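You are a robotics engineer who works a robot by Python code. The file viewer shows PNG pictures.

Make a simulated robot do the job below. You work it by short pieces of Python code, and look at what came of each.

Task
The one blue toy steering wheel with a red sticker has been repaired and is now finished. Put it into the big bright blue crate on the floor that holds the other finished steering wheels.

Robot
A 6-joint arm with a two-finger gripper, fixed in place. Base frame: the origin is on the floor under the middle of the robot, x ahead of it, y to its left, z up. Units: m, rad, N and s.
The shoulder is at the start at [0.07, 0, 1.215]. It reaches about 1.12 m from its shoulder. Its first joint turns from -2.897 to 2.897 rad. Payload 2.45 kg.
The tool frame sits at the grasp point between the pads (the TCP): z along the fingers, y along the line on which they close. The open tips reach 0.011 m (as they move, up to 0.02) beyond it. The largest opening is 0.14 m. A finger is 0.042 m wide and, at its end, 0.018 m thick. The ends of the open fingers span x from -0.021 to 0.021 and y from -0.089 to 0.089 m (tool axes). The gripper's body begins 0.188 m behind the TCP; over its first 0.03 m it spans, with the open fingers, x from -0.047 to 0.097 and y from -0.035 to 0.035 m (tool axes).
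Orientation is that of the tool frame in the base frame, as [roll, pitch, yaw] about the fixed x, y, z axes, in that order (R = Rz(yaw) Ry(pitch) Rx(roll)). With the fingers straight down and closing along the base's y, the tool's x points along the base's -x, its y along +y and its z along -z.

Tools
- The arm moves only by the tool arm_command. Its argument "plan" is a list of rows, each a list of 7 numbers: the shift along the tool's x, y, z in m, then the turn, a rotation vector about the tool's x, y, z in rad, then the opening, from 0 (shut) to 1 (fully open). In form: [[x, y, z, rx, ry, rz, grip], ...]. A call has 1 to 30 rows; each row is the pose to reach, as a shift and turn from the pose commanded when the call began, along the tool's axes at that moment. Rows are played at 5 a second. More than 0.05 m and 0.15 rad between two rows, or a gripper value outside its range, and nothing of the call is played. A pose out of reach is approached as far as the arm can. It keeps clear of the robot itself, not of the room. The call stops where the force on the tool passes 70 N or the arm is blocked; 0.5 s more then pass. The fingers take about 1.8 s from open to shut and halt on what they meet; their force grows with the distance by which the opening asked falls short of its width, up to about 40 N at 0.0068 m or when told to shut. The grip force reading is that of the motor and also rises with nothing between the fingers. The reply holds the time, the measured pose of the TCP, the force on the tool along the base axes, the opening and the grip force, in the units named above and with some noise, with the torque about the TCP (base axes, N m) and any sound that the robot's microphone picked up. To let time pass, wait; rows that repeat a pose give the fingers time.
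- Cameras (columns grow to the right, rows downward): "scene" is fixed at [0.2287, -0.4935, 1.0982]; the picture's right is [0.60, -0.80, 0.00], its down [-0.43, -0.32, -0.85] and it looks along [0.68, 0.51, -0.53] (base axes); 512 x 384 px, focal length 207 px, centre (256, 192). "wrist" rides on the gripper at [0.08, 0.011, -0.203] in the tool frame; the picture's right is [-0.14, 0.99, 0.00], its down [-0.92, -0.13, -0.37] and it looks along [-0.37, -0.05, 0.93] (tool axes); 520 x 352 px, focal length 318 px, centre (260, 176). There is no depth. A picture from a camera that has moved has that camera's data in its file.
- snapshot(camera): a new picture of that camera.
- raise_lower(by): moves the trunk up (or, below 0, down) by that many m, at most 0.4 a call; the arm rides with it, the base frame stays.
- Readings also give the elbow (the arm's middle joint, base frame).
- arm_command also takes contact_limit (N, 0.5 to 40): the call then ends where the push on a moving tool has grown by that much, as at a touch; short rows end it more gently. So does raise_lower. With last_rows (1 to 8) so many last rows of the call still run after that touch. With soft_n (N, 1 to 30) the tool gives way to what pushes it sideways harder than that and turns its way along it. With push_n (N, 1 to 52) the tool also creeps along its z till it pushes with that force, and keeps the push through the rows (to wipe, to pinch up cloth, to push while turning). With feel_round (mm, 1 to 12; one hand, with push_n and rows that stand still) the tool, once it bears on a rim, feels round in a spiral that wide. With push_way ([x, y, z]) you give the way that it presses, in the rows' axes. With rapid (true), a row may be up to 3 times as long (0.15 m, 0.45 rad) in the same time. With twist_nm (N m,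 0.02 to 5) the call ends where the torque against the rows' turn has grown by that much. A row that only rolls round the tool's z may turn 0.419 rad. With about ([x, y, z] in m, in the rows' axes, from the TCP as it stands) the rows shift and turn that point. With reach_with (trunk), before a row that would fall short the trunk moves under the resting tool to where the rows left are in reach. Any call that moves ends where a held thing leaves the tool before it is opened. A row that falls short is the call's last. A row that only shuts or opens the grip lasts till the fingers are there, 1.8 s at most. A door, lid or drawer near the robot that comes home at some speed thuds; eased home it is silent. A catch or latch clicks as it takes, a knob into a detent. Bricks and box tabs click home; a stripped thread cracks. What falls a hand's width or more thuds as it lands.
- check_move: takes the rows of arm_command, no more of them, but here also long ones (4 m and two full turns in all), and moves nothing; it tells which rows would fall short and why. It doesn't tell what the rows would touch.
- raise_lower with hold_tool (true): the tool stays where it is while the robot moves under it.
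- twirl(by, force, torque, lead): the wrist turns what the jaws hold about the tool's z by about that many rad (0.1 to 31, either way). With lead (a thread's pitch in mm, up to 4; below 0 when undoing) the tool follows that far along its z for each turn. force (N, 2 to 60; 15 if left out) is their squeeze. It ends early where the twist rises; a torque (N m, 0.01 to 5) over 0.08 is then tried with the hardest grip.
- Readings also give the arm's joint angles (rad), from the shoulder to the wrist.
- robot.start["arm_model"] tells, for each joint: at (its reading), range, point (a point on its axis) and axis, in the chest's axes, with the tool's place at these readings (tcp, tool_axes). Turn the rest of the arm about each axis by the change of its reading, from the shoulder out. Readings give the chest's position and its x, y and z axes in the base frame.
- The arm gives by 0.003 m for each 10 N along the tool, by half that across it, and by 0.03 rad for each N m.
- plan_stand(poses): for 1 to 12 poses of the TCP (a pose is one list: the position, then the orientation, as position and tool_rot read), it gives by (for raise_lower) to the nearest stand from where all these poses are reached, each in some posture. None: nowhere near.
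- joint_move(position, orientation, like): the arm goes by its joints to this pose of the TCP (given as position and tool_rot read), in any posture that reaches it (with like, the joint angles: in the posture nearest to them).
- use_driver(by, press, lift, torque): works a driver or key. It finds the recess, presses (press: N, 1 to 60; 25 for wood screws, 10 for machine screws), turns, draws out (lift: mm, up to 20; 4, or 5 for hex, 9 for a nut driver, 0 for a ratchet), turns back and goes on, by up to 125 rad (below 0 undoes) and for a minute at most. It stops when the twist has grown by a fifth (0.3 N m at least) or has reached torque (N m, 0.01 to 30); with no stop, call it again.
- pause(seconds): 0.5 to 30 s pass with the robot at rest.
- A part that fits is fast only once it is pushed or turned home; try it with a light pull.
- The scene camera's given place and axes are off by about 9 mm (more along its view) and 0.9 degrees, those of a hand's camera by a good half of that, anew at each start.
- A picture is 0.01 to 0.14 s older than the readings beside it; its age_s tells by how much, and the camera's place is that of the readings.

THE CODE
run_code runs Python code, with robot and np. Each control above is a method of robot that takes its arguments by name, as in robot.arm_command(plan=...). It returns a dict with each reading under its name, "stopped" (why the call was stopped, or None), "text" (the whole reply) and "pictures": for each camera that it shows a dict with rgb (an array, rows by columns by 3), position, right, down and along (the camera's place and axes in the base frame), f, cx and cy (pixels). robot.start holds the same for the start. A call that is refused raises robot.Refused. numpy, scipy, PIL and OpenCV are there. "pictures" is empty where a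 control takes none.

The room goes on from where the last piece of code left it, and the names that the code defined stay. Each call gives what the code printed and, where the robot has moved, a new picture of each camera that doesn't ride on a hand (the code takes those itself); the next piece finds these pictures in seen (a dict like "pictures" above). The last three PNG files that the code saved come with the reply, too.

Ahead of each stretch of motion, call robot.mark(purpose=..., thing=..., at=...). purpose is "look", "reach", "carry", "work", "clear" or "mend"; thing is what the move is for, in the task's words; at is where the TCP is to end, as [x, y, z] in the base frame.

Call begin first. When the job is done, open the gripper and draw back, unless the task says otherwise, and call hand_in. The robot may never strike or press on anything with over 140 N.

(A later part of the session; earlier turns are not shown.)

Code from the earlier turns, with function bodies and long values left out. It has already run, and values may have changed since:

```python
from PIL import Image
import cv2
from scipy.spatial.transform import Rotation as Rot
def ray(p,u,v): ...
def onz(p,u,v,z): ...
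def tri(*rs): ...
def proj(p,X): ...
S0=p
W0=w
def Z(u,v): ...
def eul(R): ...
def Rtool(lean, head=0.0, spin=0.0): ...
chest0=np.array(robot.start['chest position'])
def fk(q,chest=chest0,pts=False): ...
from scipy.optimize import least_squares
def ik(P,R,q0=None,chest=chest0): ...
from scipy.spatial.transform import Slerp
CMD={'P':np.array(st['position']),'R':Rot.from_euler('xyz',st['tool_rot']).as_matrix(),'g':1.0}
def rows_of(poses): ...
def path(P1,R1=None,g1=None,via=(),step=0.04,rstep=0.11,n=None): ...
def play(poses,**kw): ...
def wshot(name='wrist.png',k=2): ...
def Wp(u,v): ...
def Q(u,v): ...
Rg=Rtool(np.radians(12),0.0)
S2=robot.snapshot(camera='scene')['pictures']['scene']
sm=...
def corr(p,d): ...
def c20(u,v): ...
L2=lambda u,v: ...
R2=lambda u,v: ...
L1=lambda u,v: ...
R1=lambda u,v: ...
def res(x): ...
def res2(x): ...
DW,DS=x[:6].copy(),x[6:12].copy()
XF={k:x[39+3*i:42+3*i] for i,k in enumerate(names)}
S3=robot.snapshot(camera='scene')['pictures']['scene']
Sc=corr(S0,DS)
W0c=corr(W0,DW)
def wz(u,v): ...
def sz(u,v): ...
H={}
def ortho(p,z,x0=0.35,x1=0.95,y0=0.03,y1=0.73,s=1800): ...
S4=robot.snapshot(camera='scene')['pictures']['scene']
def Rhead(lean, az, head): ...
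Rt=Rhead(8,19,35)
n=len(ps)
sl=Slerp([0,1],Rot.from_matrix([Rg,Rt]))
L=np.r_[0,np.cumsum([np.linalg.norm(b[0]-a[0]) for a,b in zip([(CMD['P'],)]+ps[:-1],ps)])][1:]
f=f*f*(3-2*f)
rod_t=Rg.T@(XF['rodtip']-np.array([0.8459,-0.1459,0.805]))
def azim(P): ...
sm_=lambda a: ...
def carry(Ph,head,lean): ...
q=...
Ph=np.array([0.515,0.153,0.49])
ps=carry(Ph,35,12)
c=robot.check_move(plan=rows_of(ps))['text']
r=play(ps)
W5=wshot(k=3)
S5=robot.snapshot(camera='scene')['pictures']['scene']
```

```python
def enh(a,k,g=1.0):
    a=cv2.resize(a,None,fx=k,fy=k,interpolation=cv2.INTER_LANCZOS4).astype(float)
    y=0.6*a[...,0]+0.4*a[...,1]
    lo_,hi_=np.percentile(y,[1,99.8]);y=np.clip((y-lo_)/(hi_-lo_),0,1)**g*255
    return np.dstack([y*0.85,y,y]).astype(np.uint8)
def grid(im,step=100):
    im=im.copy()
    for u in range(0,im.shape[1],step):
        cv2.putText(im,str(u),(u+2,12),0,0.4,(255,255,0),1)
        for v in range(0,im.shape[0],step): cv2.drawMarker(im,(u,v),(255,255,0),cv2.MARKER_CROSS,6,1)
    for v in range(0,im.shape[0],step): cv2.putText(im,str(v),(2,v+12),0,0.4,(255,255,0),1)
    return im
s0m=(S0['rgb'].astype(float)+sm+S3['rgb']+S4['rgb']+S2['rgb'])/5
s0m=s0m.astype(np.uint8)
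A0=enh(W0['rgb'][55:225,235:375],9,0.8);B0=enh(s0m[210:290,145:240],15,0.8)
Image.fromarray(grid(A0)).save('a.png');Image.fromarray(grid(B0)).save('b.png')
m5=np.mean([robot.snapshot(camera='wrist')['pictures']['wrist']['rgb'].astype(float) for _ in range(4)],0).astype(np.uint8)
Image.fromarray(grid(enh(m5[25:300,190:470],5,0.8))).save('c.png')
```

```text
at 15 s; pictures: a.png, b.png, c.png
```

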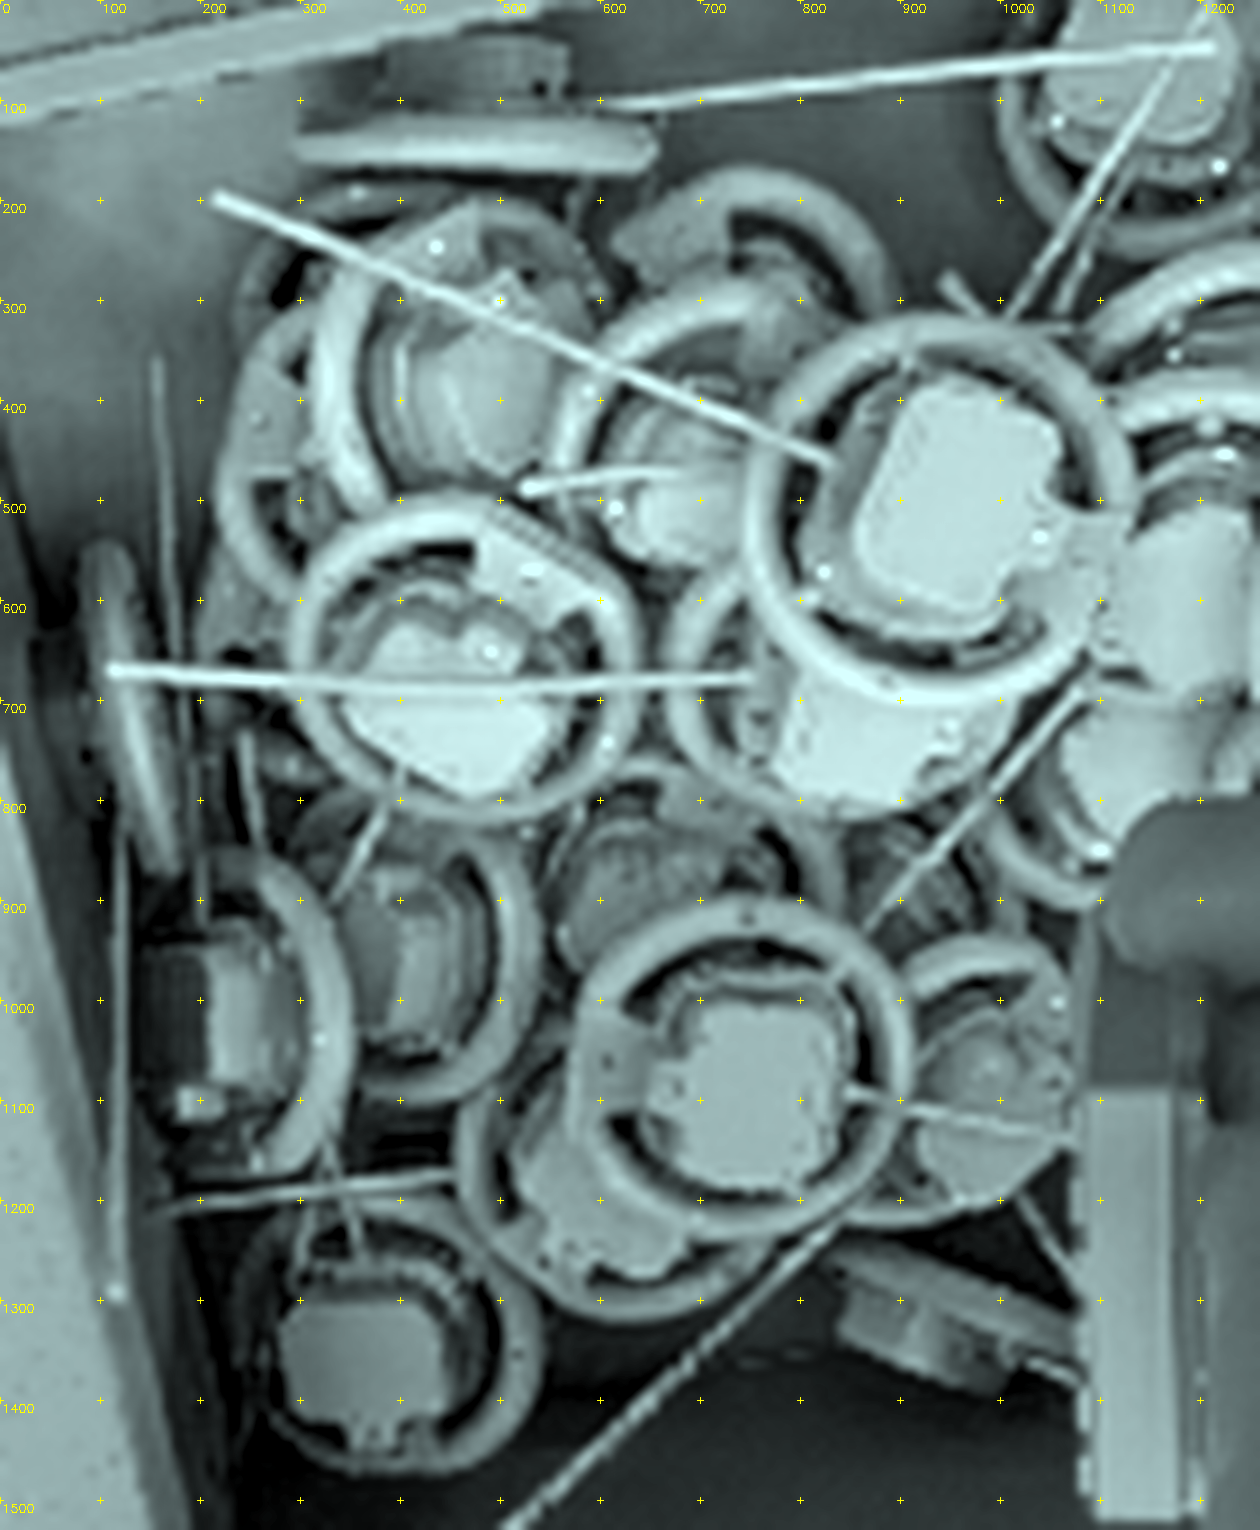

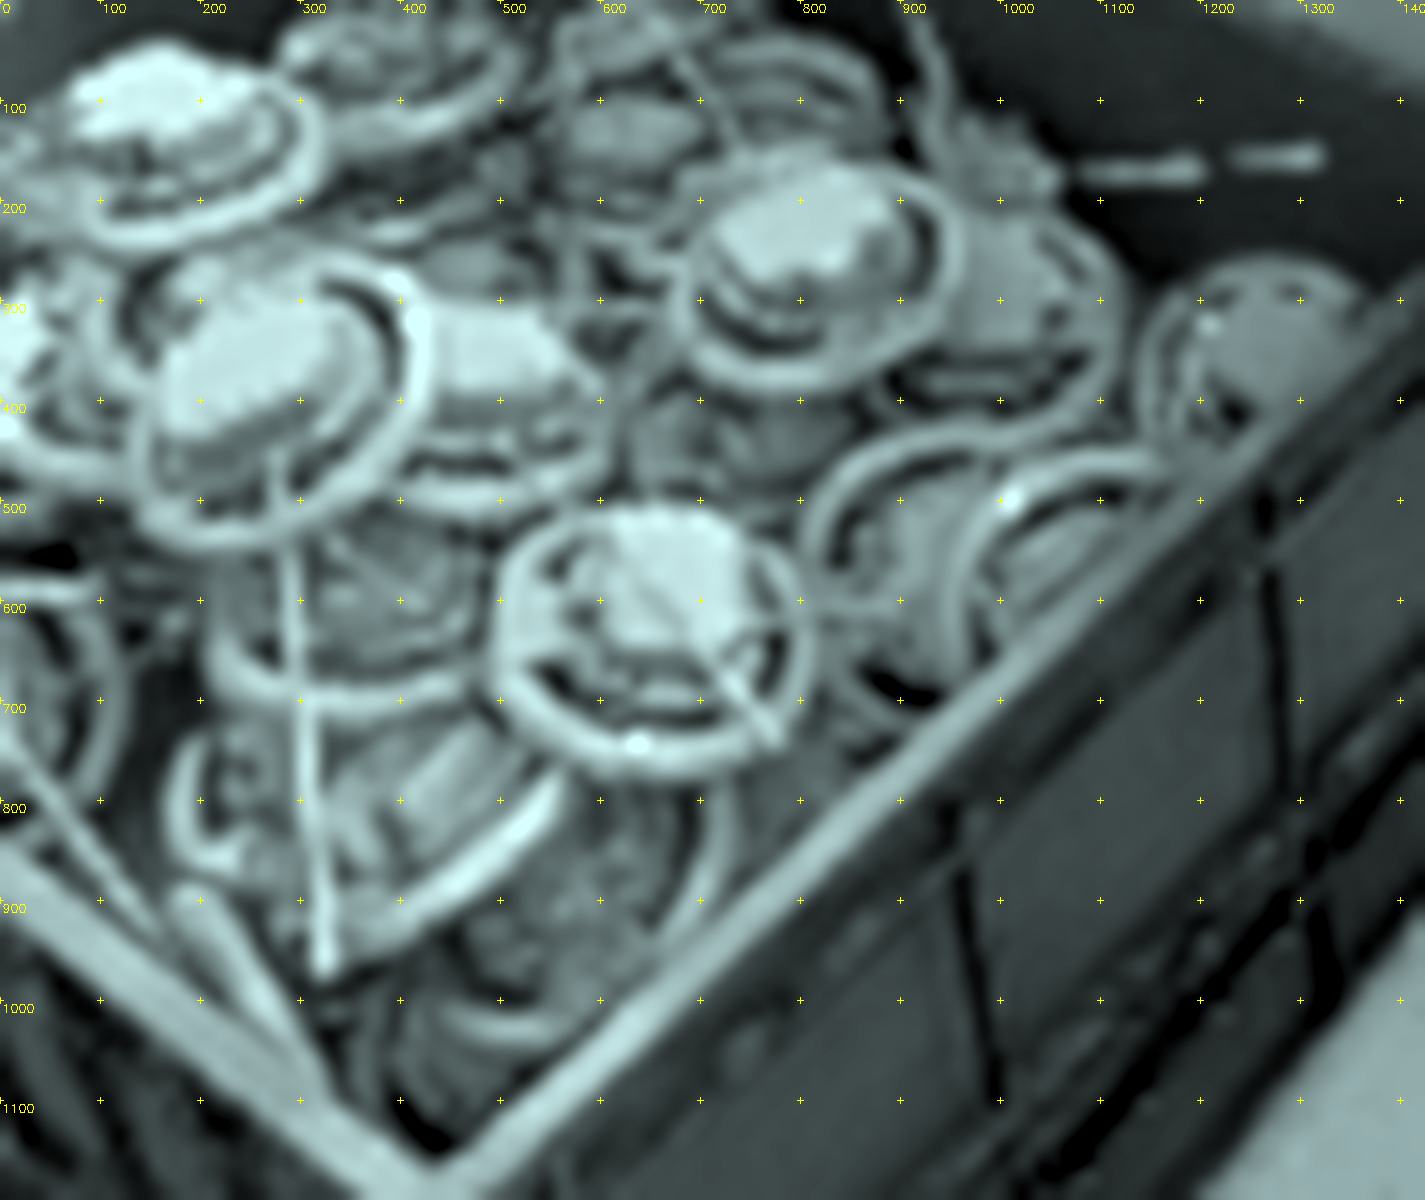

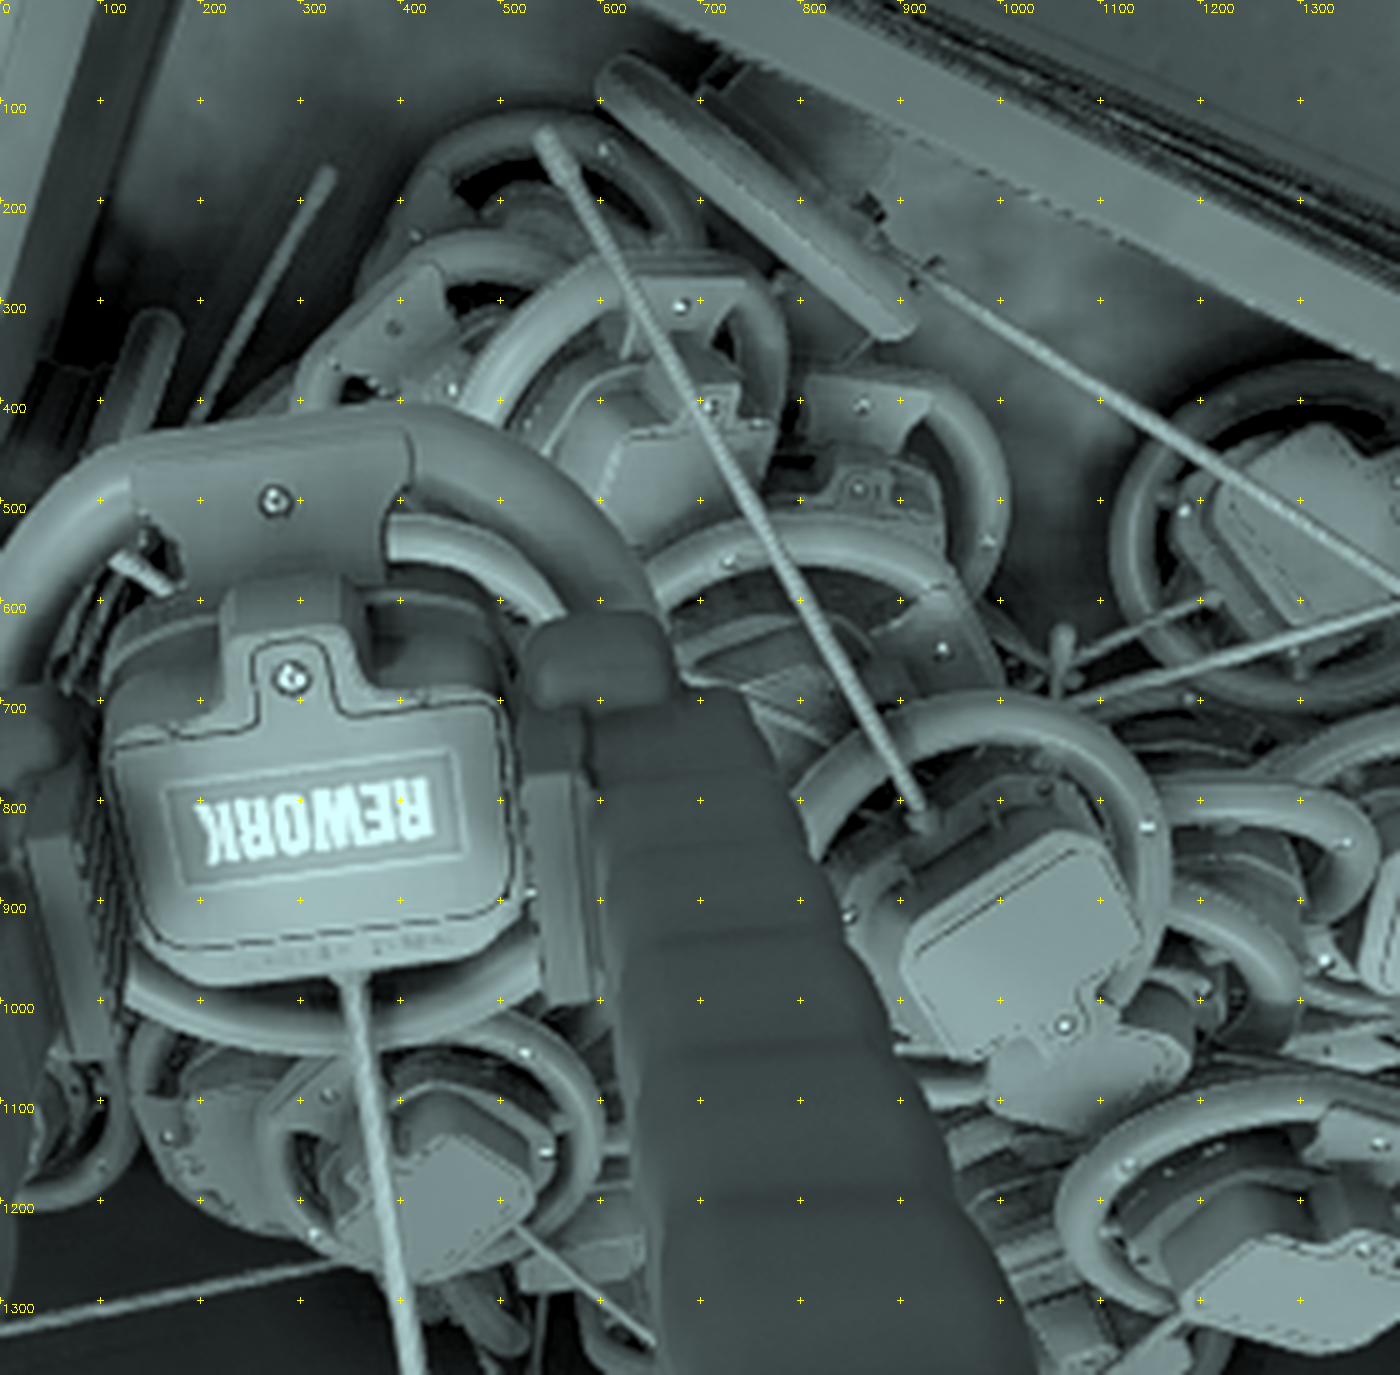

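```python
W5c=corr(W5,DW)
fa=lambda p:(235+p[0]/9,55+p[1]/9);fb=lambda p:(145+p[0]/15,210+p[1]/15);fc=lambda p:(190+p[0]/5,25+p[1]/5)
RG={
'A':([(305,650),(350,555),(440,515),(620,640),(605,745),(540,800),(470,810),(340,750)],[(510,600),(540,715),(640,752),(750,735),(798,660),(785,575),(560,525)],[(400,540),(490,560),(545,610)],(440,705),(0.6,0.21,0.285)),
'G':([(330,380),(345,300),(365,485),(520,215),(585,265)],[(180,800),(195,750),(200,860),(420,905),(500,845),(550,790)],[(480,410),(520,345),(580,290),(760,310),(772,380)],(500,400),(0.52,0.23,0.235)),
'J':([(570,450),(595,380),(660,315),(740,292)],[(220,650),(270,690),(350,700),(450,688)],[(660,590),(730,548),(820,535),(910,565)],(700,500),(0.54,0.3,0.27)),
'B':([(765,500),(800,395),(900,330),(1020,340),(1110,440),(1070,640),(950,688),(830,650)],[(140,480),(200,535),(300,515),(390,440),(420,330),(380,270),(300,255)],[(810,810),(880,740),(990,712),(1090,750),(1150,850),(1135,950)],(955,490),(0.55,0.35,0.335)),
'H':([(680,680),(700,610),(720,765),(850,808),(960,770)],[(420,490),(500,497),(580,465),(605,410)],[],(865,720),(0.61,0.34,0.3)),
'D':([(600,1000),(670,930),(760,912),(860,960),(898,1060),(860,1170),(750,1222),(630,1185)],[(680,300),(710,355),(790,378),(900,345),(950,260),(925,195),(860,165)],[(530,1050),(590,1130),(560,1220),(280,1130),(285,1220)],(755,1095),(0.73,0.29,0.31)),
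'L':([(480,850),(520,930),(515,1020),(450,1090),(370,1090)],[(812,560),(830,490),(900,445),(980,437),(850,680)],[],(350,960),(0.69,0.2,0.23)),
'M':([(270,875),(325,950),(335,1050),(310,1140),(260,1180)],[(955,650),(965,560),(1010,495),(1090,462),(1160,462)],[],(160,1020),(0.7,0.13,0.25)),
'N':([(290,325),(240,400),(230,500),(280,585)],[(720,800),(705,890),(660,950),(480,1015),(540,1025)],[(310,400),(430,262),(500,245),(560,265)],None,(0.55,0.21,0.2)),
'Q':([(470,1100),(465,1190),(510,1270),(620,1310),(730,1270)],[(880,400),(960,430),(1060,400),(1112,330),(1080,250)],[(140,1080),(160,1170),(240,1220)],(600,1180),(0.77,0.26,0.27)),
'E':([(300,150),(470,150),(650,150)],[(195,900),(260,1000),(320,1090)],[(620,75),(760,190),(895,320)],(470,45),(0.45,0.24,0.19)),
}
def frame(a,b):
    return (Rot.from_rotvec([a,b,0])).as_matrix()
th=np.linspace(0,2*np.pi,361)
def projN(p,X):
    d=X-p['position'];z=d@p['along'];return np.c_[p['cx']+p['f']*(d@p['right'])/z,p['cy']+p['f']*(d@p['down'])/z]
WH={}
for k,(a,b,c,hub,x0) in RG.items():
    def f(x):
        F=frame(*x[3:]);C=x[:3]+0.05*np.c_[np.cos(th),np.sin(th),0*th]@F.T;o=[]
        for cam,fn,pts,s in ((W0c,fa,a,1),(Sc,fb,b,1),(W5c,fc,c,2)):
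            U=projN(cam,C)
            for p_ in pts:
                dd=np.linalg.norm(U-fn(p_),axis=1);i=dd.argmin();t=U[(i+1)%360]-U[i-1];t/=np.linalg.norm(t)+1e-9
                e=fn(p_)-U[i];o.append((e[0]*t[1]-e[1]*t[0])/s);o.append((e@t)/s*0.3)
        if hub: o+=list((proj(W0c,x[:3]+0.032*F[:,2])-fa(hub))*0.5)
        return np.array(o)
    best=min((least_squares(f,np.r_[x0,a0,b0],x_scale=[.01,.01,.01,.2,.2],diff_step=1e-3) for a0 in (-0.6,0.01,0.6,1.0) for b0 in (-1.3,-0.4,0.01,0.4)),key=lambda s:s.cost)
    WH[k]=(best.x[:3],frame(*best.x[3:]));print(k,best.x[:3],'normal',WH[k][1][:,2],'rms',np.sqrt(2*best.cost/len(best.fun)).round(2))
ia,ib=A0.copy(),B0.copy()
for k,(c,F) in WH.items():
    C=c+0.05*np.c_[np.cos(th),np.sin(th),0*th]@F.T
    for im,cam,off,s in ((ia,W0c,(235,55),9),(ib,Sc,(145,210),15)):
        U=((projN(cam,C)-off)*s).astype(np.int32);cv2.polylines(im,[U],True,(255,60,60),1)
        u=((proj(cam,c+0.032*F[:,2])-off)*s).astype(int);cv2.putText(im,k,tuple(map(int,u)),0,0.9,(255,0,0),2)
Image.fromarray(ia).save('a.png');Image.fromarray(ib).save('b.png')
```

```text
A [0.5963 0.2214 0.2805] normal [ 0.216  -0.3258  0.9204] rms 0.27
G [0.5096 0.237  0.2899] normal [ 0.1826 -0.3421  0.9217] rms 1.39
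J [0.5444 0.3055 0.2962] normal [ 0.0639 -0.4138  0.9081] rms 0.32
B [0.5561 0.3567 0.334 ] normal [-0.3915 -0.0744  0.9171] rms 0.51
H [0.6045 0.3348 0.3099] normal [ 0.2921 -0.1238  0.9483] rms 0.13
D [0.7287 0.2923 0.3091] normal [-0.1686 -0.0316  0.9852] rms 0.26
L [0.6959 0.1912 0.2432] normal [-0.17   -0.561   0.8101] rms 0.22
M [0.717  0.1417 0.2431] normal [-0.3058 -0.8233  0.4781] rms 0.25
N [0.5411 0.204  0.2112] normal [-0.1531  0.2947  0.9433] rms 0.24
Q [0.7706 0.2543 0.2729] normal [-0.1385 -0.196   0.9708] rms 0.3
E [0.4488 0.2429 0.2162] normal [-0.9837  0.1724 -0.0504] rms 0.32
at 15 s; pictures: a.png, b.png
```

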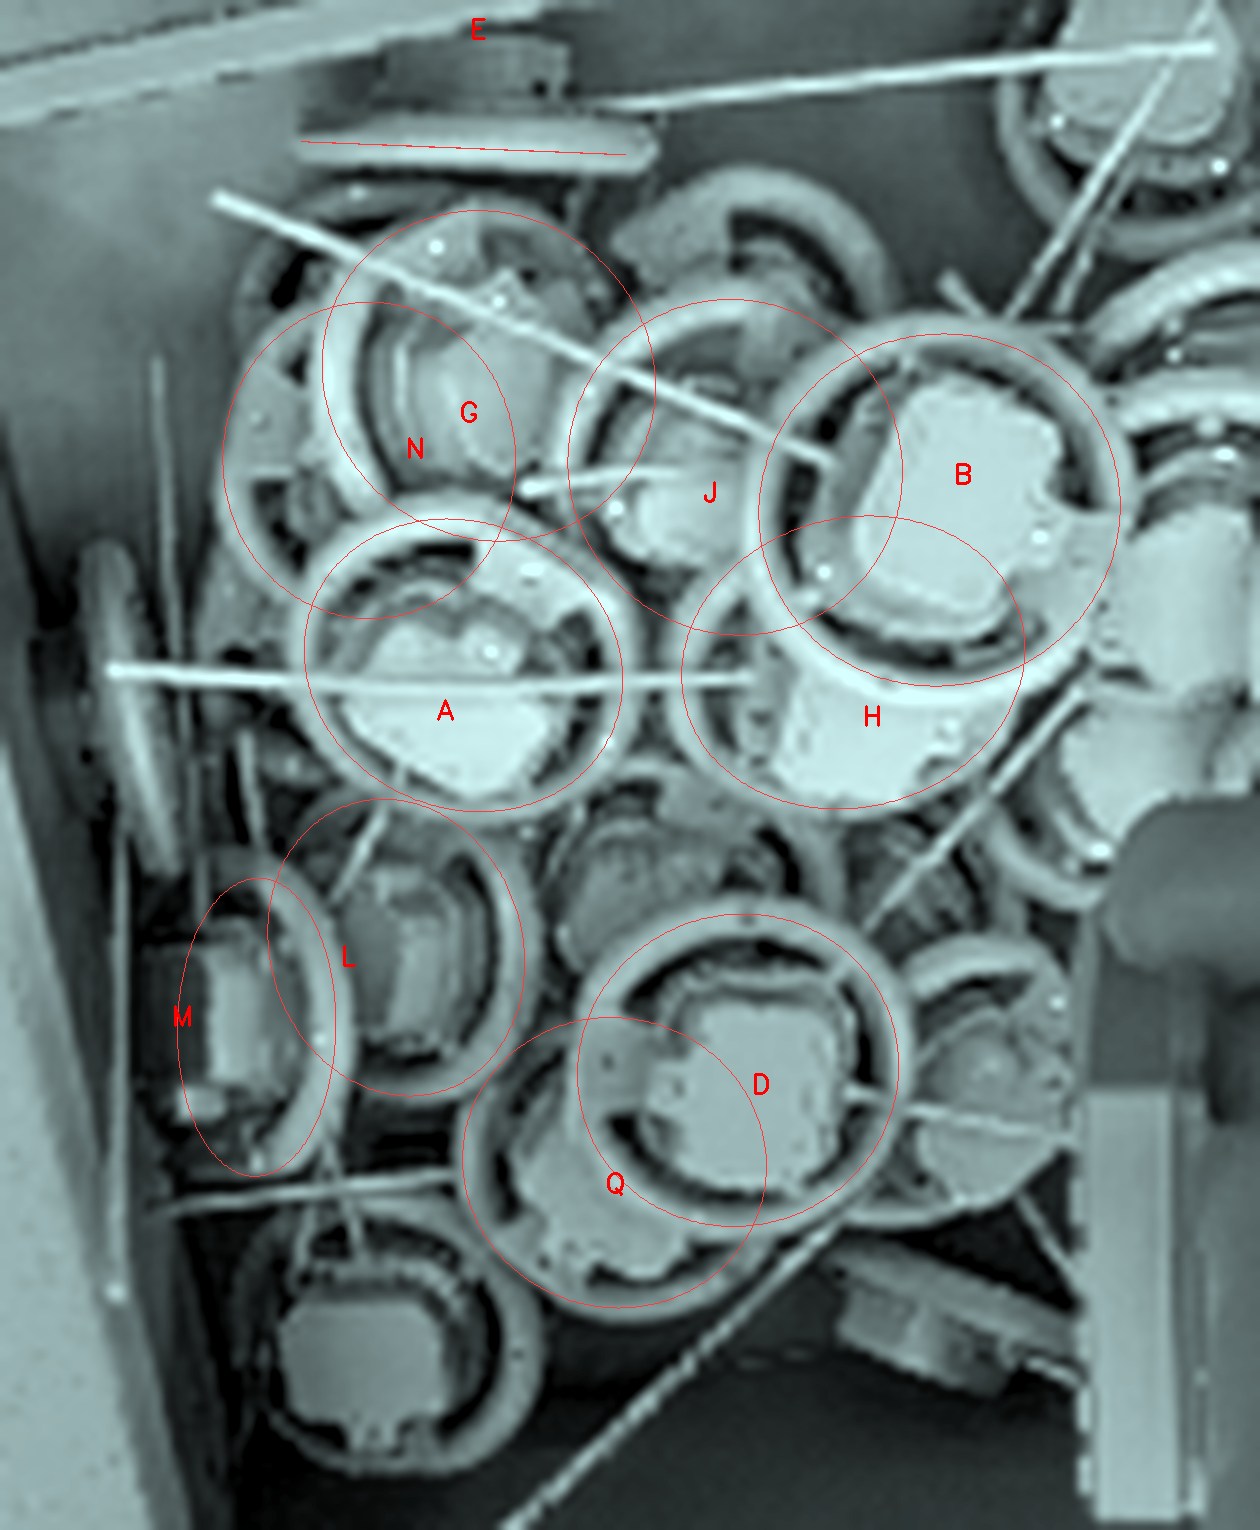

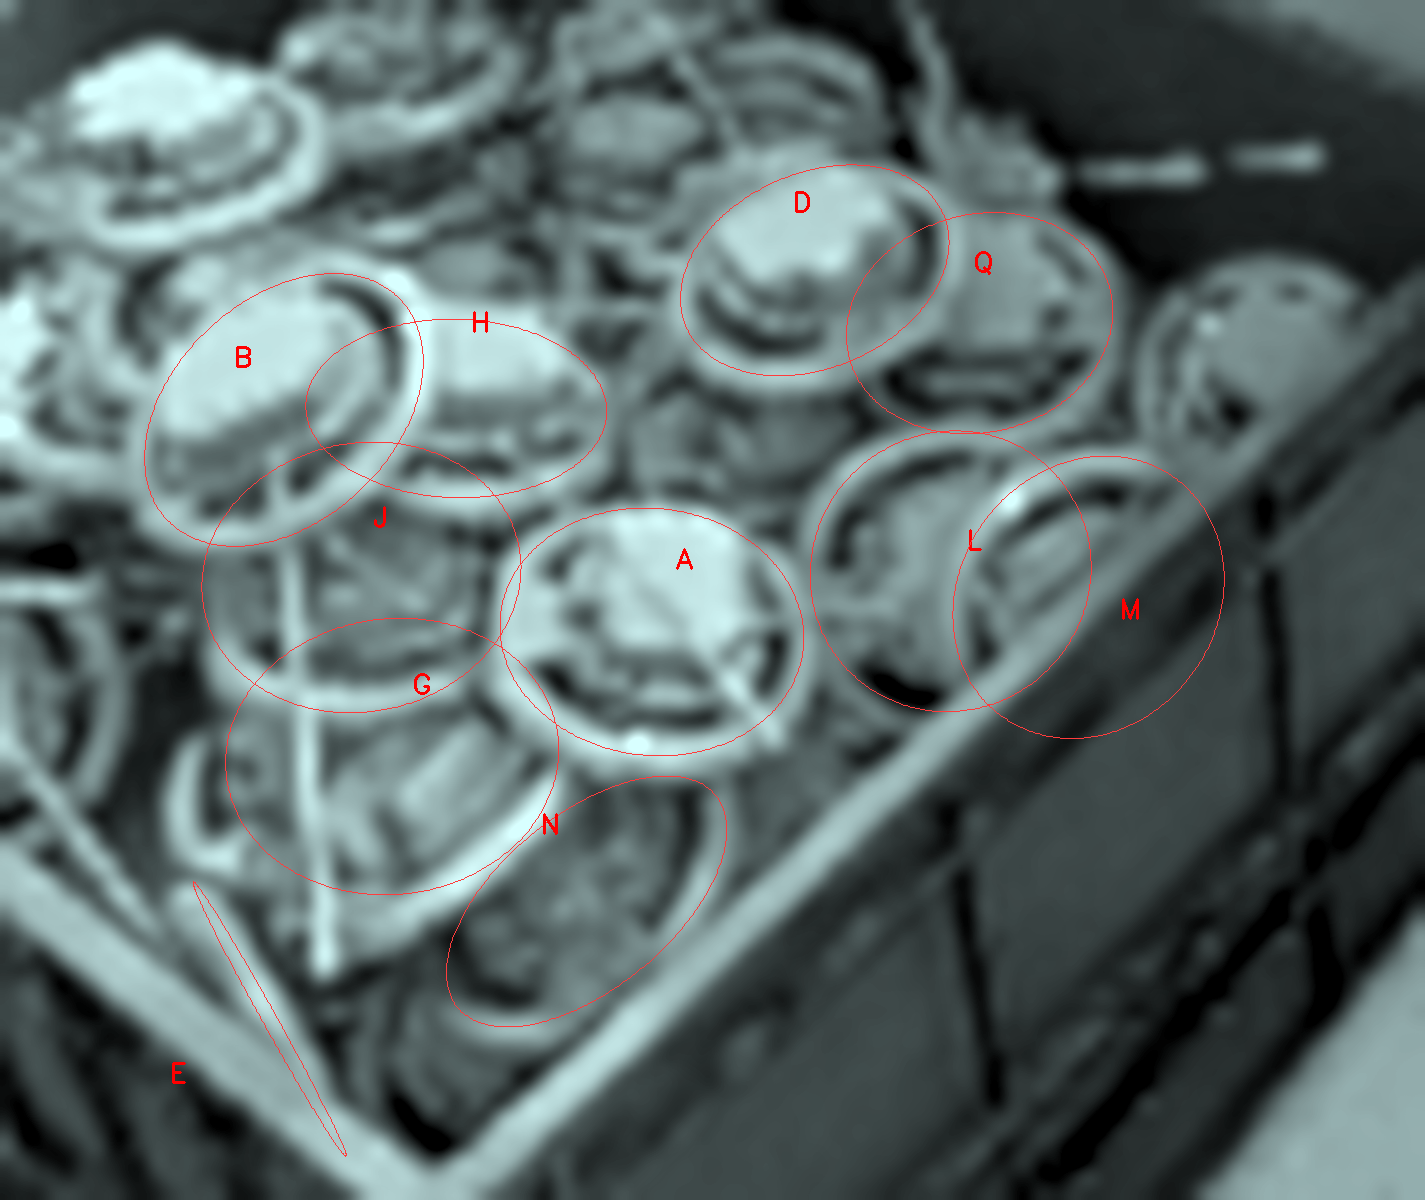

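```python
from scipy.optimize import linprog
def Fn(n):
    n=np.array(n,float);n/=np.linalg.norm(n);a=np.cross([0,0,1],n);s=np.linalg.norm(a);return Rot.from_rotvec(a/s*np.arctan2(s,n[2])).as_matrix()
WH['G']=(np.array([0.515,0.232,0.238]),Fn([0,0.6,0.8]))
WH['O']=(np.array([0.675,0.29,0.235]),Fn([0,-0.3,0.95]))
def wheel_pts(c,F):
    a,b=np.meshgrid(np.linspace(0,2*np.pi,48,endpoint=False),np.linspace(0,2*np.pi,8,endpoint=False))
    ring=np.c_[((0.05+0.008*np.cos(b))*np.cos(a)).ravel(),((0.05+0.008*np.cos(b))*np.sin(a)).ravel(),(0.008*np.sin(b)).ravel()]
    a=np.linspace(0,2*np.pi,24,endpoint=False)
    hub=np.vstack([np.c_[rr*np.cos(a),rr*np.sin(a),0*a+zz] for rr,zz in ((0.027,0.032),(0.014,0.032),(0.036,0.012))])
    return c+np.vstack([ring,hub])@F.T
cl=[];lab=[]
for k,(c,F) in WH.items(): p_=wheel_pts(c,F);cl.append(p_);lab+=[k]*len(p_)
for k,a,b in (('Brod',H['B rod root'],H['B rod tip']),('Hrod',np.array([0.603,0.3,0.318]),H['A rod tip'])):
    cl.append(np.linspace(a,b,40));lab+=[k]*40
cl=np.vstack(cl);lab=np.array(lab)
def rest(x,y):
    d=cl[:,:2]-[x,y];i=np.linalg.norm(d,axis=1)<0.052
    s=linprog([1,0,0],A_ub=-np.c_[np.ones(i.sum()),d[i]],b_ub=-cl[i,2],bounds=[(0,1),(-3,3),(-3,3)])
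    sup=sorted(set(lab[i][np.abs(s.slack)<1e-6]))
    return s.x,sup
for x_ in np.arange(0.62,0.721,0.015):
    print('%.3f'%x_,' | '.join('%.3f z%.3f t%2.0f %s'%(y_,o[0],np.degrees(np.arctan(np.hypot(o[1],o[2]))),''.join(s[0] if len(s)==1 else s[0].lower() for s in sp)) for y_ in np.arange(0.16,0.281,0.02) for o,sp in [rest(x_,y_)]))
ch=chest0-[0,0,0.025]
for P in ((0.66,0.19),(0.675,0.19),(0.69,0.19)):
    az=azim(P);row=[]
    for l in (12,16,20,24,28):
        o=[]
        for c_ in (chest0,ch):
            zb=None
            for z in np.arange(0.3,0.42,0.005):
                q,e=ik(np.array([*P,z]),Rhead(l,az,az),q0=[-0.3,1.9,0,0.8,0,0.1,0],chest=c_)
                if e<0.0005: zb=round(float(z),3);break
            o.append(zb)
        row.append((l,*o))
    print(P,row)
```

```text
0.620 0.160 z0.297 t33 AhM | 0.180 z0.303 t31 AhL | 0.200 z0.306 t31 AhL | 0.220 z0.311 t25 Ah | 0.240 z0.313 t29 AH | 0.260 z0.322 t23 AH | 0.280 z0.329 t31 ABH
0.635 0.160 z0.268 t60 AM | 0.180 z0.298 t24 hLM | 0.200 z0.302 t23 AhL | 0.220 z0.304 t28 AL | 0.240 z0.312 t25 ADh | 0.260 z0.319 t21 ADH | 0.280 z0.325 t21 ADH
0.650 0.160 z0.287 t23 AM | 0.180 z0.296 t19 AM | 0.200 z0.299 t19 AM | 0.220 z0.303 t23 AD | 0.240 z0.314 t21 AD | 0.260 z0.317 t 3 AD | 0.280 z0.329 t36 DHh
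0.665 0.160 z0.277 t22 AM | 0.180 z0.297 t12 AM | 0.200 z0.301 t16 AM | 0.220 z0.306 t22 AD | 0.240 z0.320 t25 AD | 0.260 z0.319 t25 AD | 0.280 z0.331 t43 ADH
0.680 0.160 z0.278 t27 AM | 0.180 z0.284 t18 AM | 0.200 z0.301 t13 ADM | 0.220 z0.307 t22 ADM | 0.240 z0.311 t35 ADL | 0.260 z0.319 t39 AD | 0.280 z0.327 t30 DH
0.695 0.160 z0.285 t31 M | 0.180 z0.287 t16 LM | 0.200 z0.295 t29 ADM | 0.220 z0.308 t36 ADM | 0.240 z0.315 t37 DL | 0.260 z0.323 t43 AD | 0.280 z0.332 t51 DH
0.710 0.160 z0.291 t23 M | 0.180 z0.290 t14 LM | 0.200 z0.301 t21 DM | 0.220 z0.314 t31 DM | 0.240 z0.320 t36 DL | 0.260 z0.330 t48 D | 0.280 z0.338 t10 D
(0.66, 0.19) [(12, 0.36, 0.335), (16, 0.35, 0.325), (20, 0.345, 0.32), (24, 0.34, 0.315), (28, 0.345, 0.32)]
(0.675, 0.19) [(12, 0.37, 0.345), (16, 0.36, 0.335), (20, 0.35, 0.325), (24, 0.35, 0.325), (28, 0.35, 0.325)]
(0.69, 0.19) [(12, 0.38, 0.355), (16, 0.37, 0.345), (20, 0.36, 0.335), (24, 0.355, 0.33), (28, 0.355, 0.33)]
at 15 s; pictures: none, as the robot has not moved
```

```python
Pa=np.array([0.669,0.180,0.388])
ps=path(Pa,CMD['R'],via=[(0.605,0.169,0.452)],n=8)
L=np.cumsum([np.linalg.norm(b[0]-a[0]) for a,b in zip([(CMD['P'],)]+ps[:-1],ps)]);L/=L[-1]
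ps=[(P,Rhead(12+6*l,azim(P),35-18*l),g) for (P,_,g),l in zip(ps,L)]
Ra=ps[-1][1]
q=np.array(r['joint angles'])
for P,R,g in ps:
    q,e=ik(P,R,q);print(P,'rod tip',P+R@rod_t,np.round(q,2),round(e,4))
dn=[(Pa-[0,0,d],Ra,ps[-1][2]) for d in (0.01,0.02,0.03,0.035,0.04)]
print(robot.check_move(plan=rows_of(ps+dn))['text'])
c=robot.check_move(plan=rows_of(ps))['text'];print(c)
if c.startswith('every row'):
    robot.mark(purpose='carry',thing='blue toy steering wheel with the red sticker',at=[0.669,0.18,0.34])
    r=play(ps)
    W6=wshot(k=3)
    S6=robot.snapshot(camera='scene')['pictures']['scene']
    Image.fromarray(S6['rgb'][180:300,140:260]).resize((1200,1200),Image.BICUBIC).save('sz.png')
```

```text
[0.5233 0.1545 0.4874] rod tip [0.7092 0.281  0.498 ] [-0.33  1.54  0.    1.72 -0.   -0.33 -0.27] 0.0
[0.5464 0.1586 0.4798] rod tip [0.7371 0.2775 0.4938] [-0.32  1.56  0.    1.64 -0.   -0.3  -0.24] 0.0
[0.5753 0.1638 0.4685] rod tip [0.7715 0.2726 0.4867] [-0.31  1.6   0.    1.54 -0.   -0.25 -0.19] 0.0
[0.6021 0.1685 0.4539] rod tip [0.8031 0.2672 0.4764] [-0.31  1.65  0.    1.43 -0.   -0.2  -0.15] 0.0
[0.6261 0.1727 0.4351] rod tip [0.8314 0.261  0.4616] [-0.3   1.71  0.    1.31 -0.   -0.15 -0.1 ] 0.0
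[0.6478 0.1764 0.4128] rod tip [0.8569 0.2539 0.4434] [-0.3   1.78  0.    1.17  0.   -0.1  -0.06] 0.0
[0.6636 0.1791 0.3944] rod tip [0.8752 0.248  0.4281] [-0.29  1.85  0.    1.04  0.   -0.06 -0.02] 0.0
[0.669 0.18  0.388] rod tip [0.8814 0.246  0.4227] [-0.29  1.88  0.    0.99  0.   -0.04 -0.01] 0.0001
every row is in reach
every row is in reach
time_s: 17.3
position: [0.669, 0.1779, 0.3896]
tool_rot: [-3.134, 0.314, -2.84]
wrist_force: [-0.8, -0.1, -0.9]
wrist_torque: [0.01, -0.02, -0.02]
opening: 0.0582
gripper_force: 38.1
joint angles: [-0.291, 1.873, 0.0, 1.002, 0.073, -0.049, -0.082]
elbow: [0.4362, 0.1146, 1.055]
joints allow a turn about the tool's z of: [3.316, -3.316]
trunk travel left (down, up): [-0.025, 0.205]
chest position: [0.0396, 0.0005, 1.2149]
chest axes: [[1.0, 0.0, 0.0], [0.0, 1.0, 0.0], [0.0, 0.0, 1.0]]
cmd [0.669 0.18  0.388] [-3.1397  0.3142 -2.8446]
at 17 s; pictures: scene, wrist.png, sz.png
```

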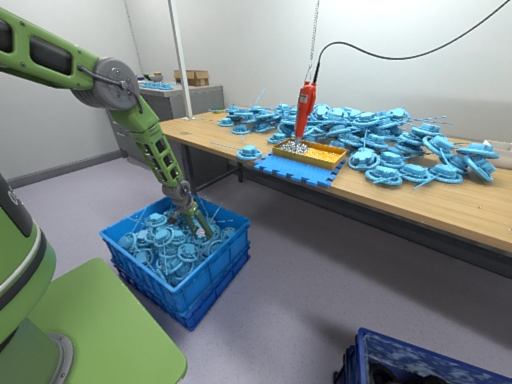

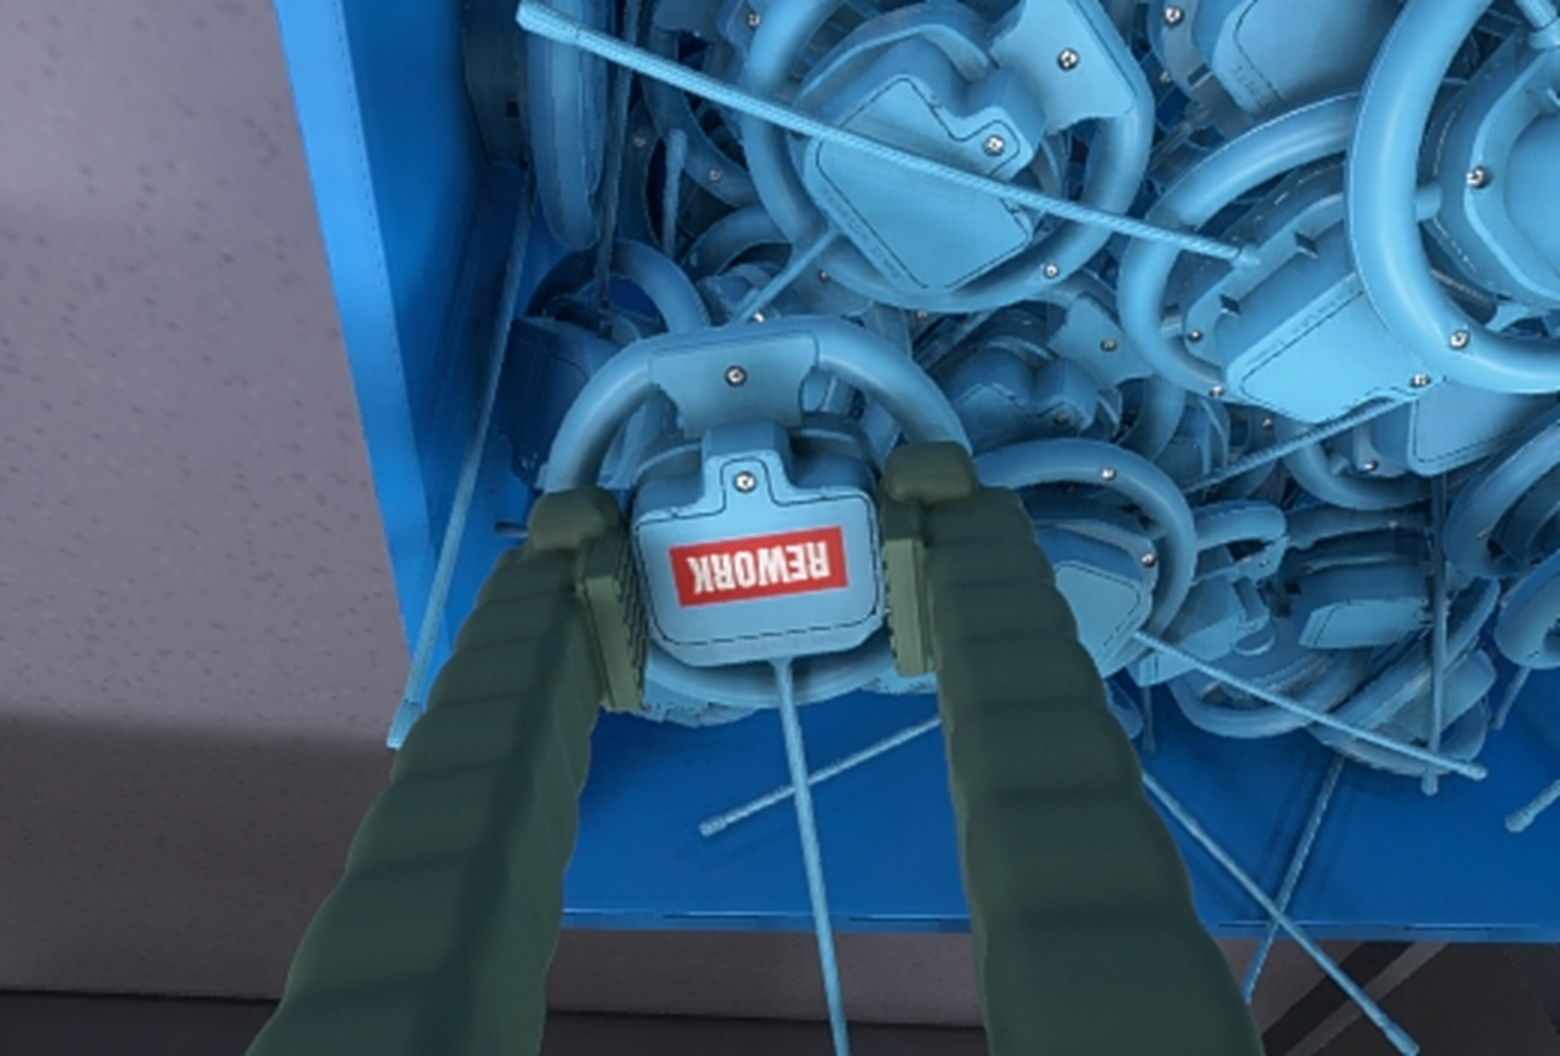

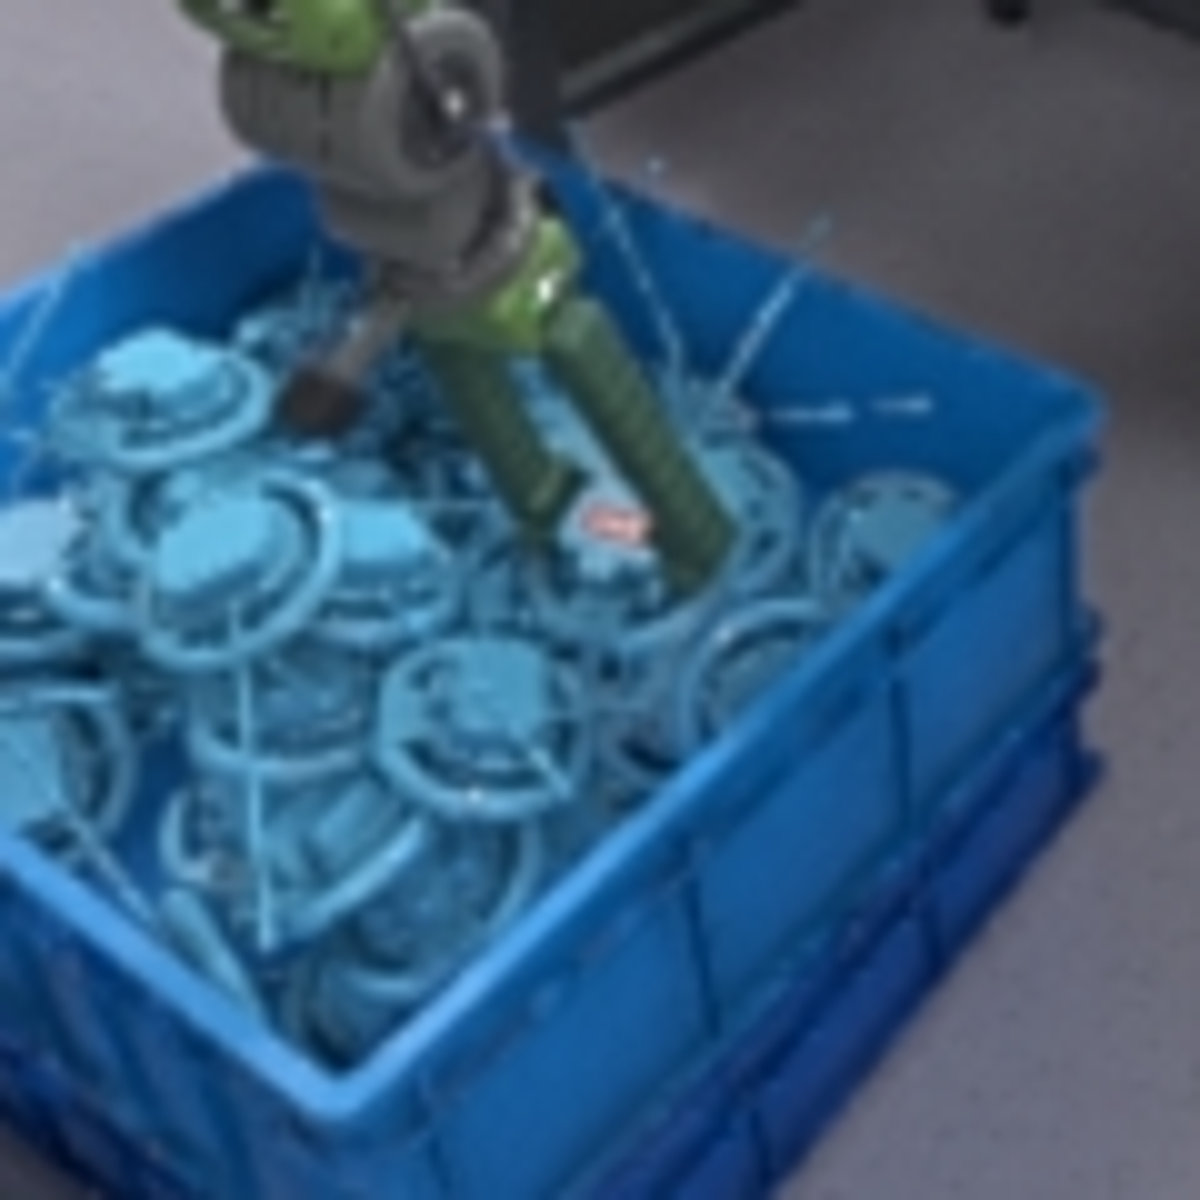

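```python
g=CMD['g']
dn=[(Pa+[0.002*min(1,d/0.03),0.0006*min(1,d/0.03),-d],Ra,g) for d in np.arange(0.005,0.0651,0.005)]
c=robot.check_move(plan=rows_of(dn))['text'];print(c)
while not robot.check_move(plan=rows_of(dn))['text'].startswith('every row'): dn=dn[:-1]
print(len(dn),dn[-1][0])
robot.mark(purpose='carry',thing='blue toy steering wheel with the red sticker',at=list(map(float,dn[-1][0])))
r=play(dn,contact_limit=3)
W7=wshot(k=3)
S7=robot.snapshot(camera='scene')['pictures']['scene']
Image.fromarray(S7['rgb'][180:300,140:260]).resize((1200,1200),Image.BICUBIC).save('sz.png')
```

```text
would fall short: row 11, 12, 13 (row 11: joint 2 at its end (1 is at the shoulder); short by 0.006 m and 0.0 rad; no clear posture reaches the last pose from here; with reach_with the robot looks for a place from which the rows are in reach)
10 [0.671  0.1806 0.338 ]
time_s: 20.0
position: [0.671, 0.1792, 0.3411]
tool_rot: [-3.134, 0.312, -2.839]
wrist_force: [0.2, 1.1, -0.5]
wrist_torque: [0.01, 0.01, 0.02]
opening: 0.0582
gripper_force: 38.5
joint angles: [-0.293, 2.047, 0.0, 0.721, -0.066, 0.058, 0.059]
elbow: [0.4055, 0.0987, 0.9904]
joints allow a turn about the tool's z of: [3.142, -3.316]
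trunk travel left (down, up): [-0.025, 0.205]
chest position: [0.0397, 0.0005, 1.2149]
chest axes: [[1.0, 0.0, -0.0001], [0.0, 1.0, 0.0], [0.0001, 0.0, 1.0]]
stopped in row 10: the force on the tool changed by as much as was asked; the commanded pose now lies on the row's line, as far along as the tool got
cmd [0.671  0.1792 0.3411] [-3.134  0.312 -2.839]
at 20 s; pictures: scene, wrist.png, sz.png
```

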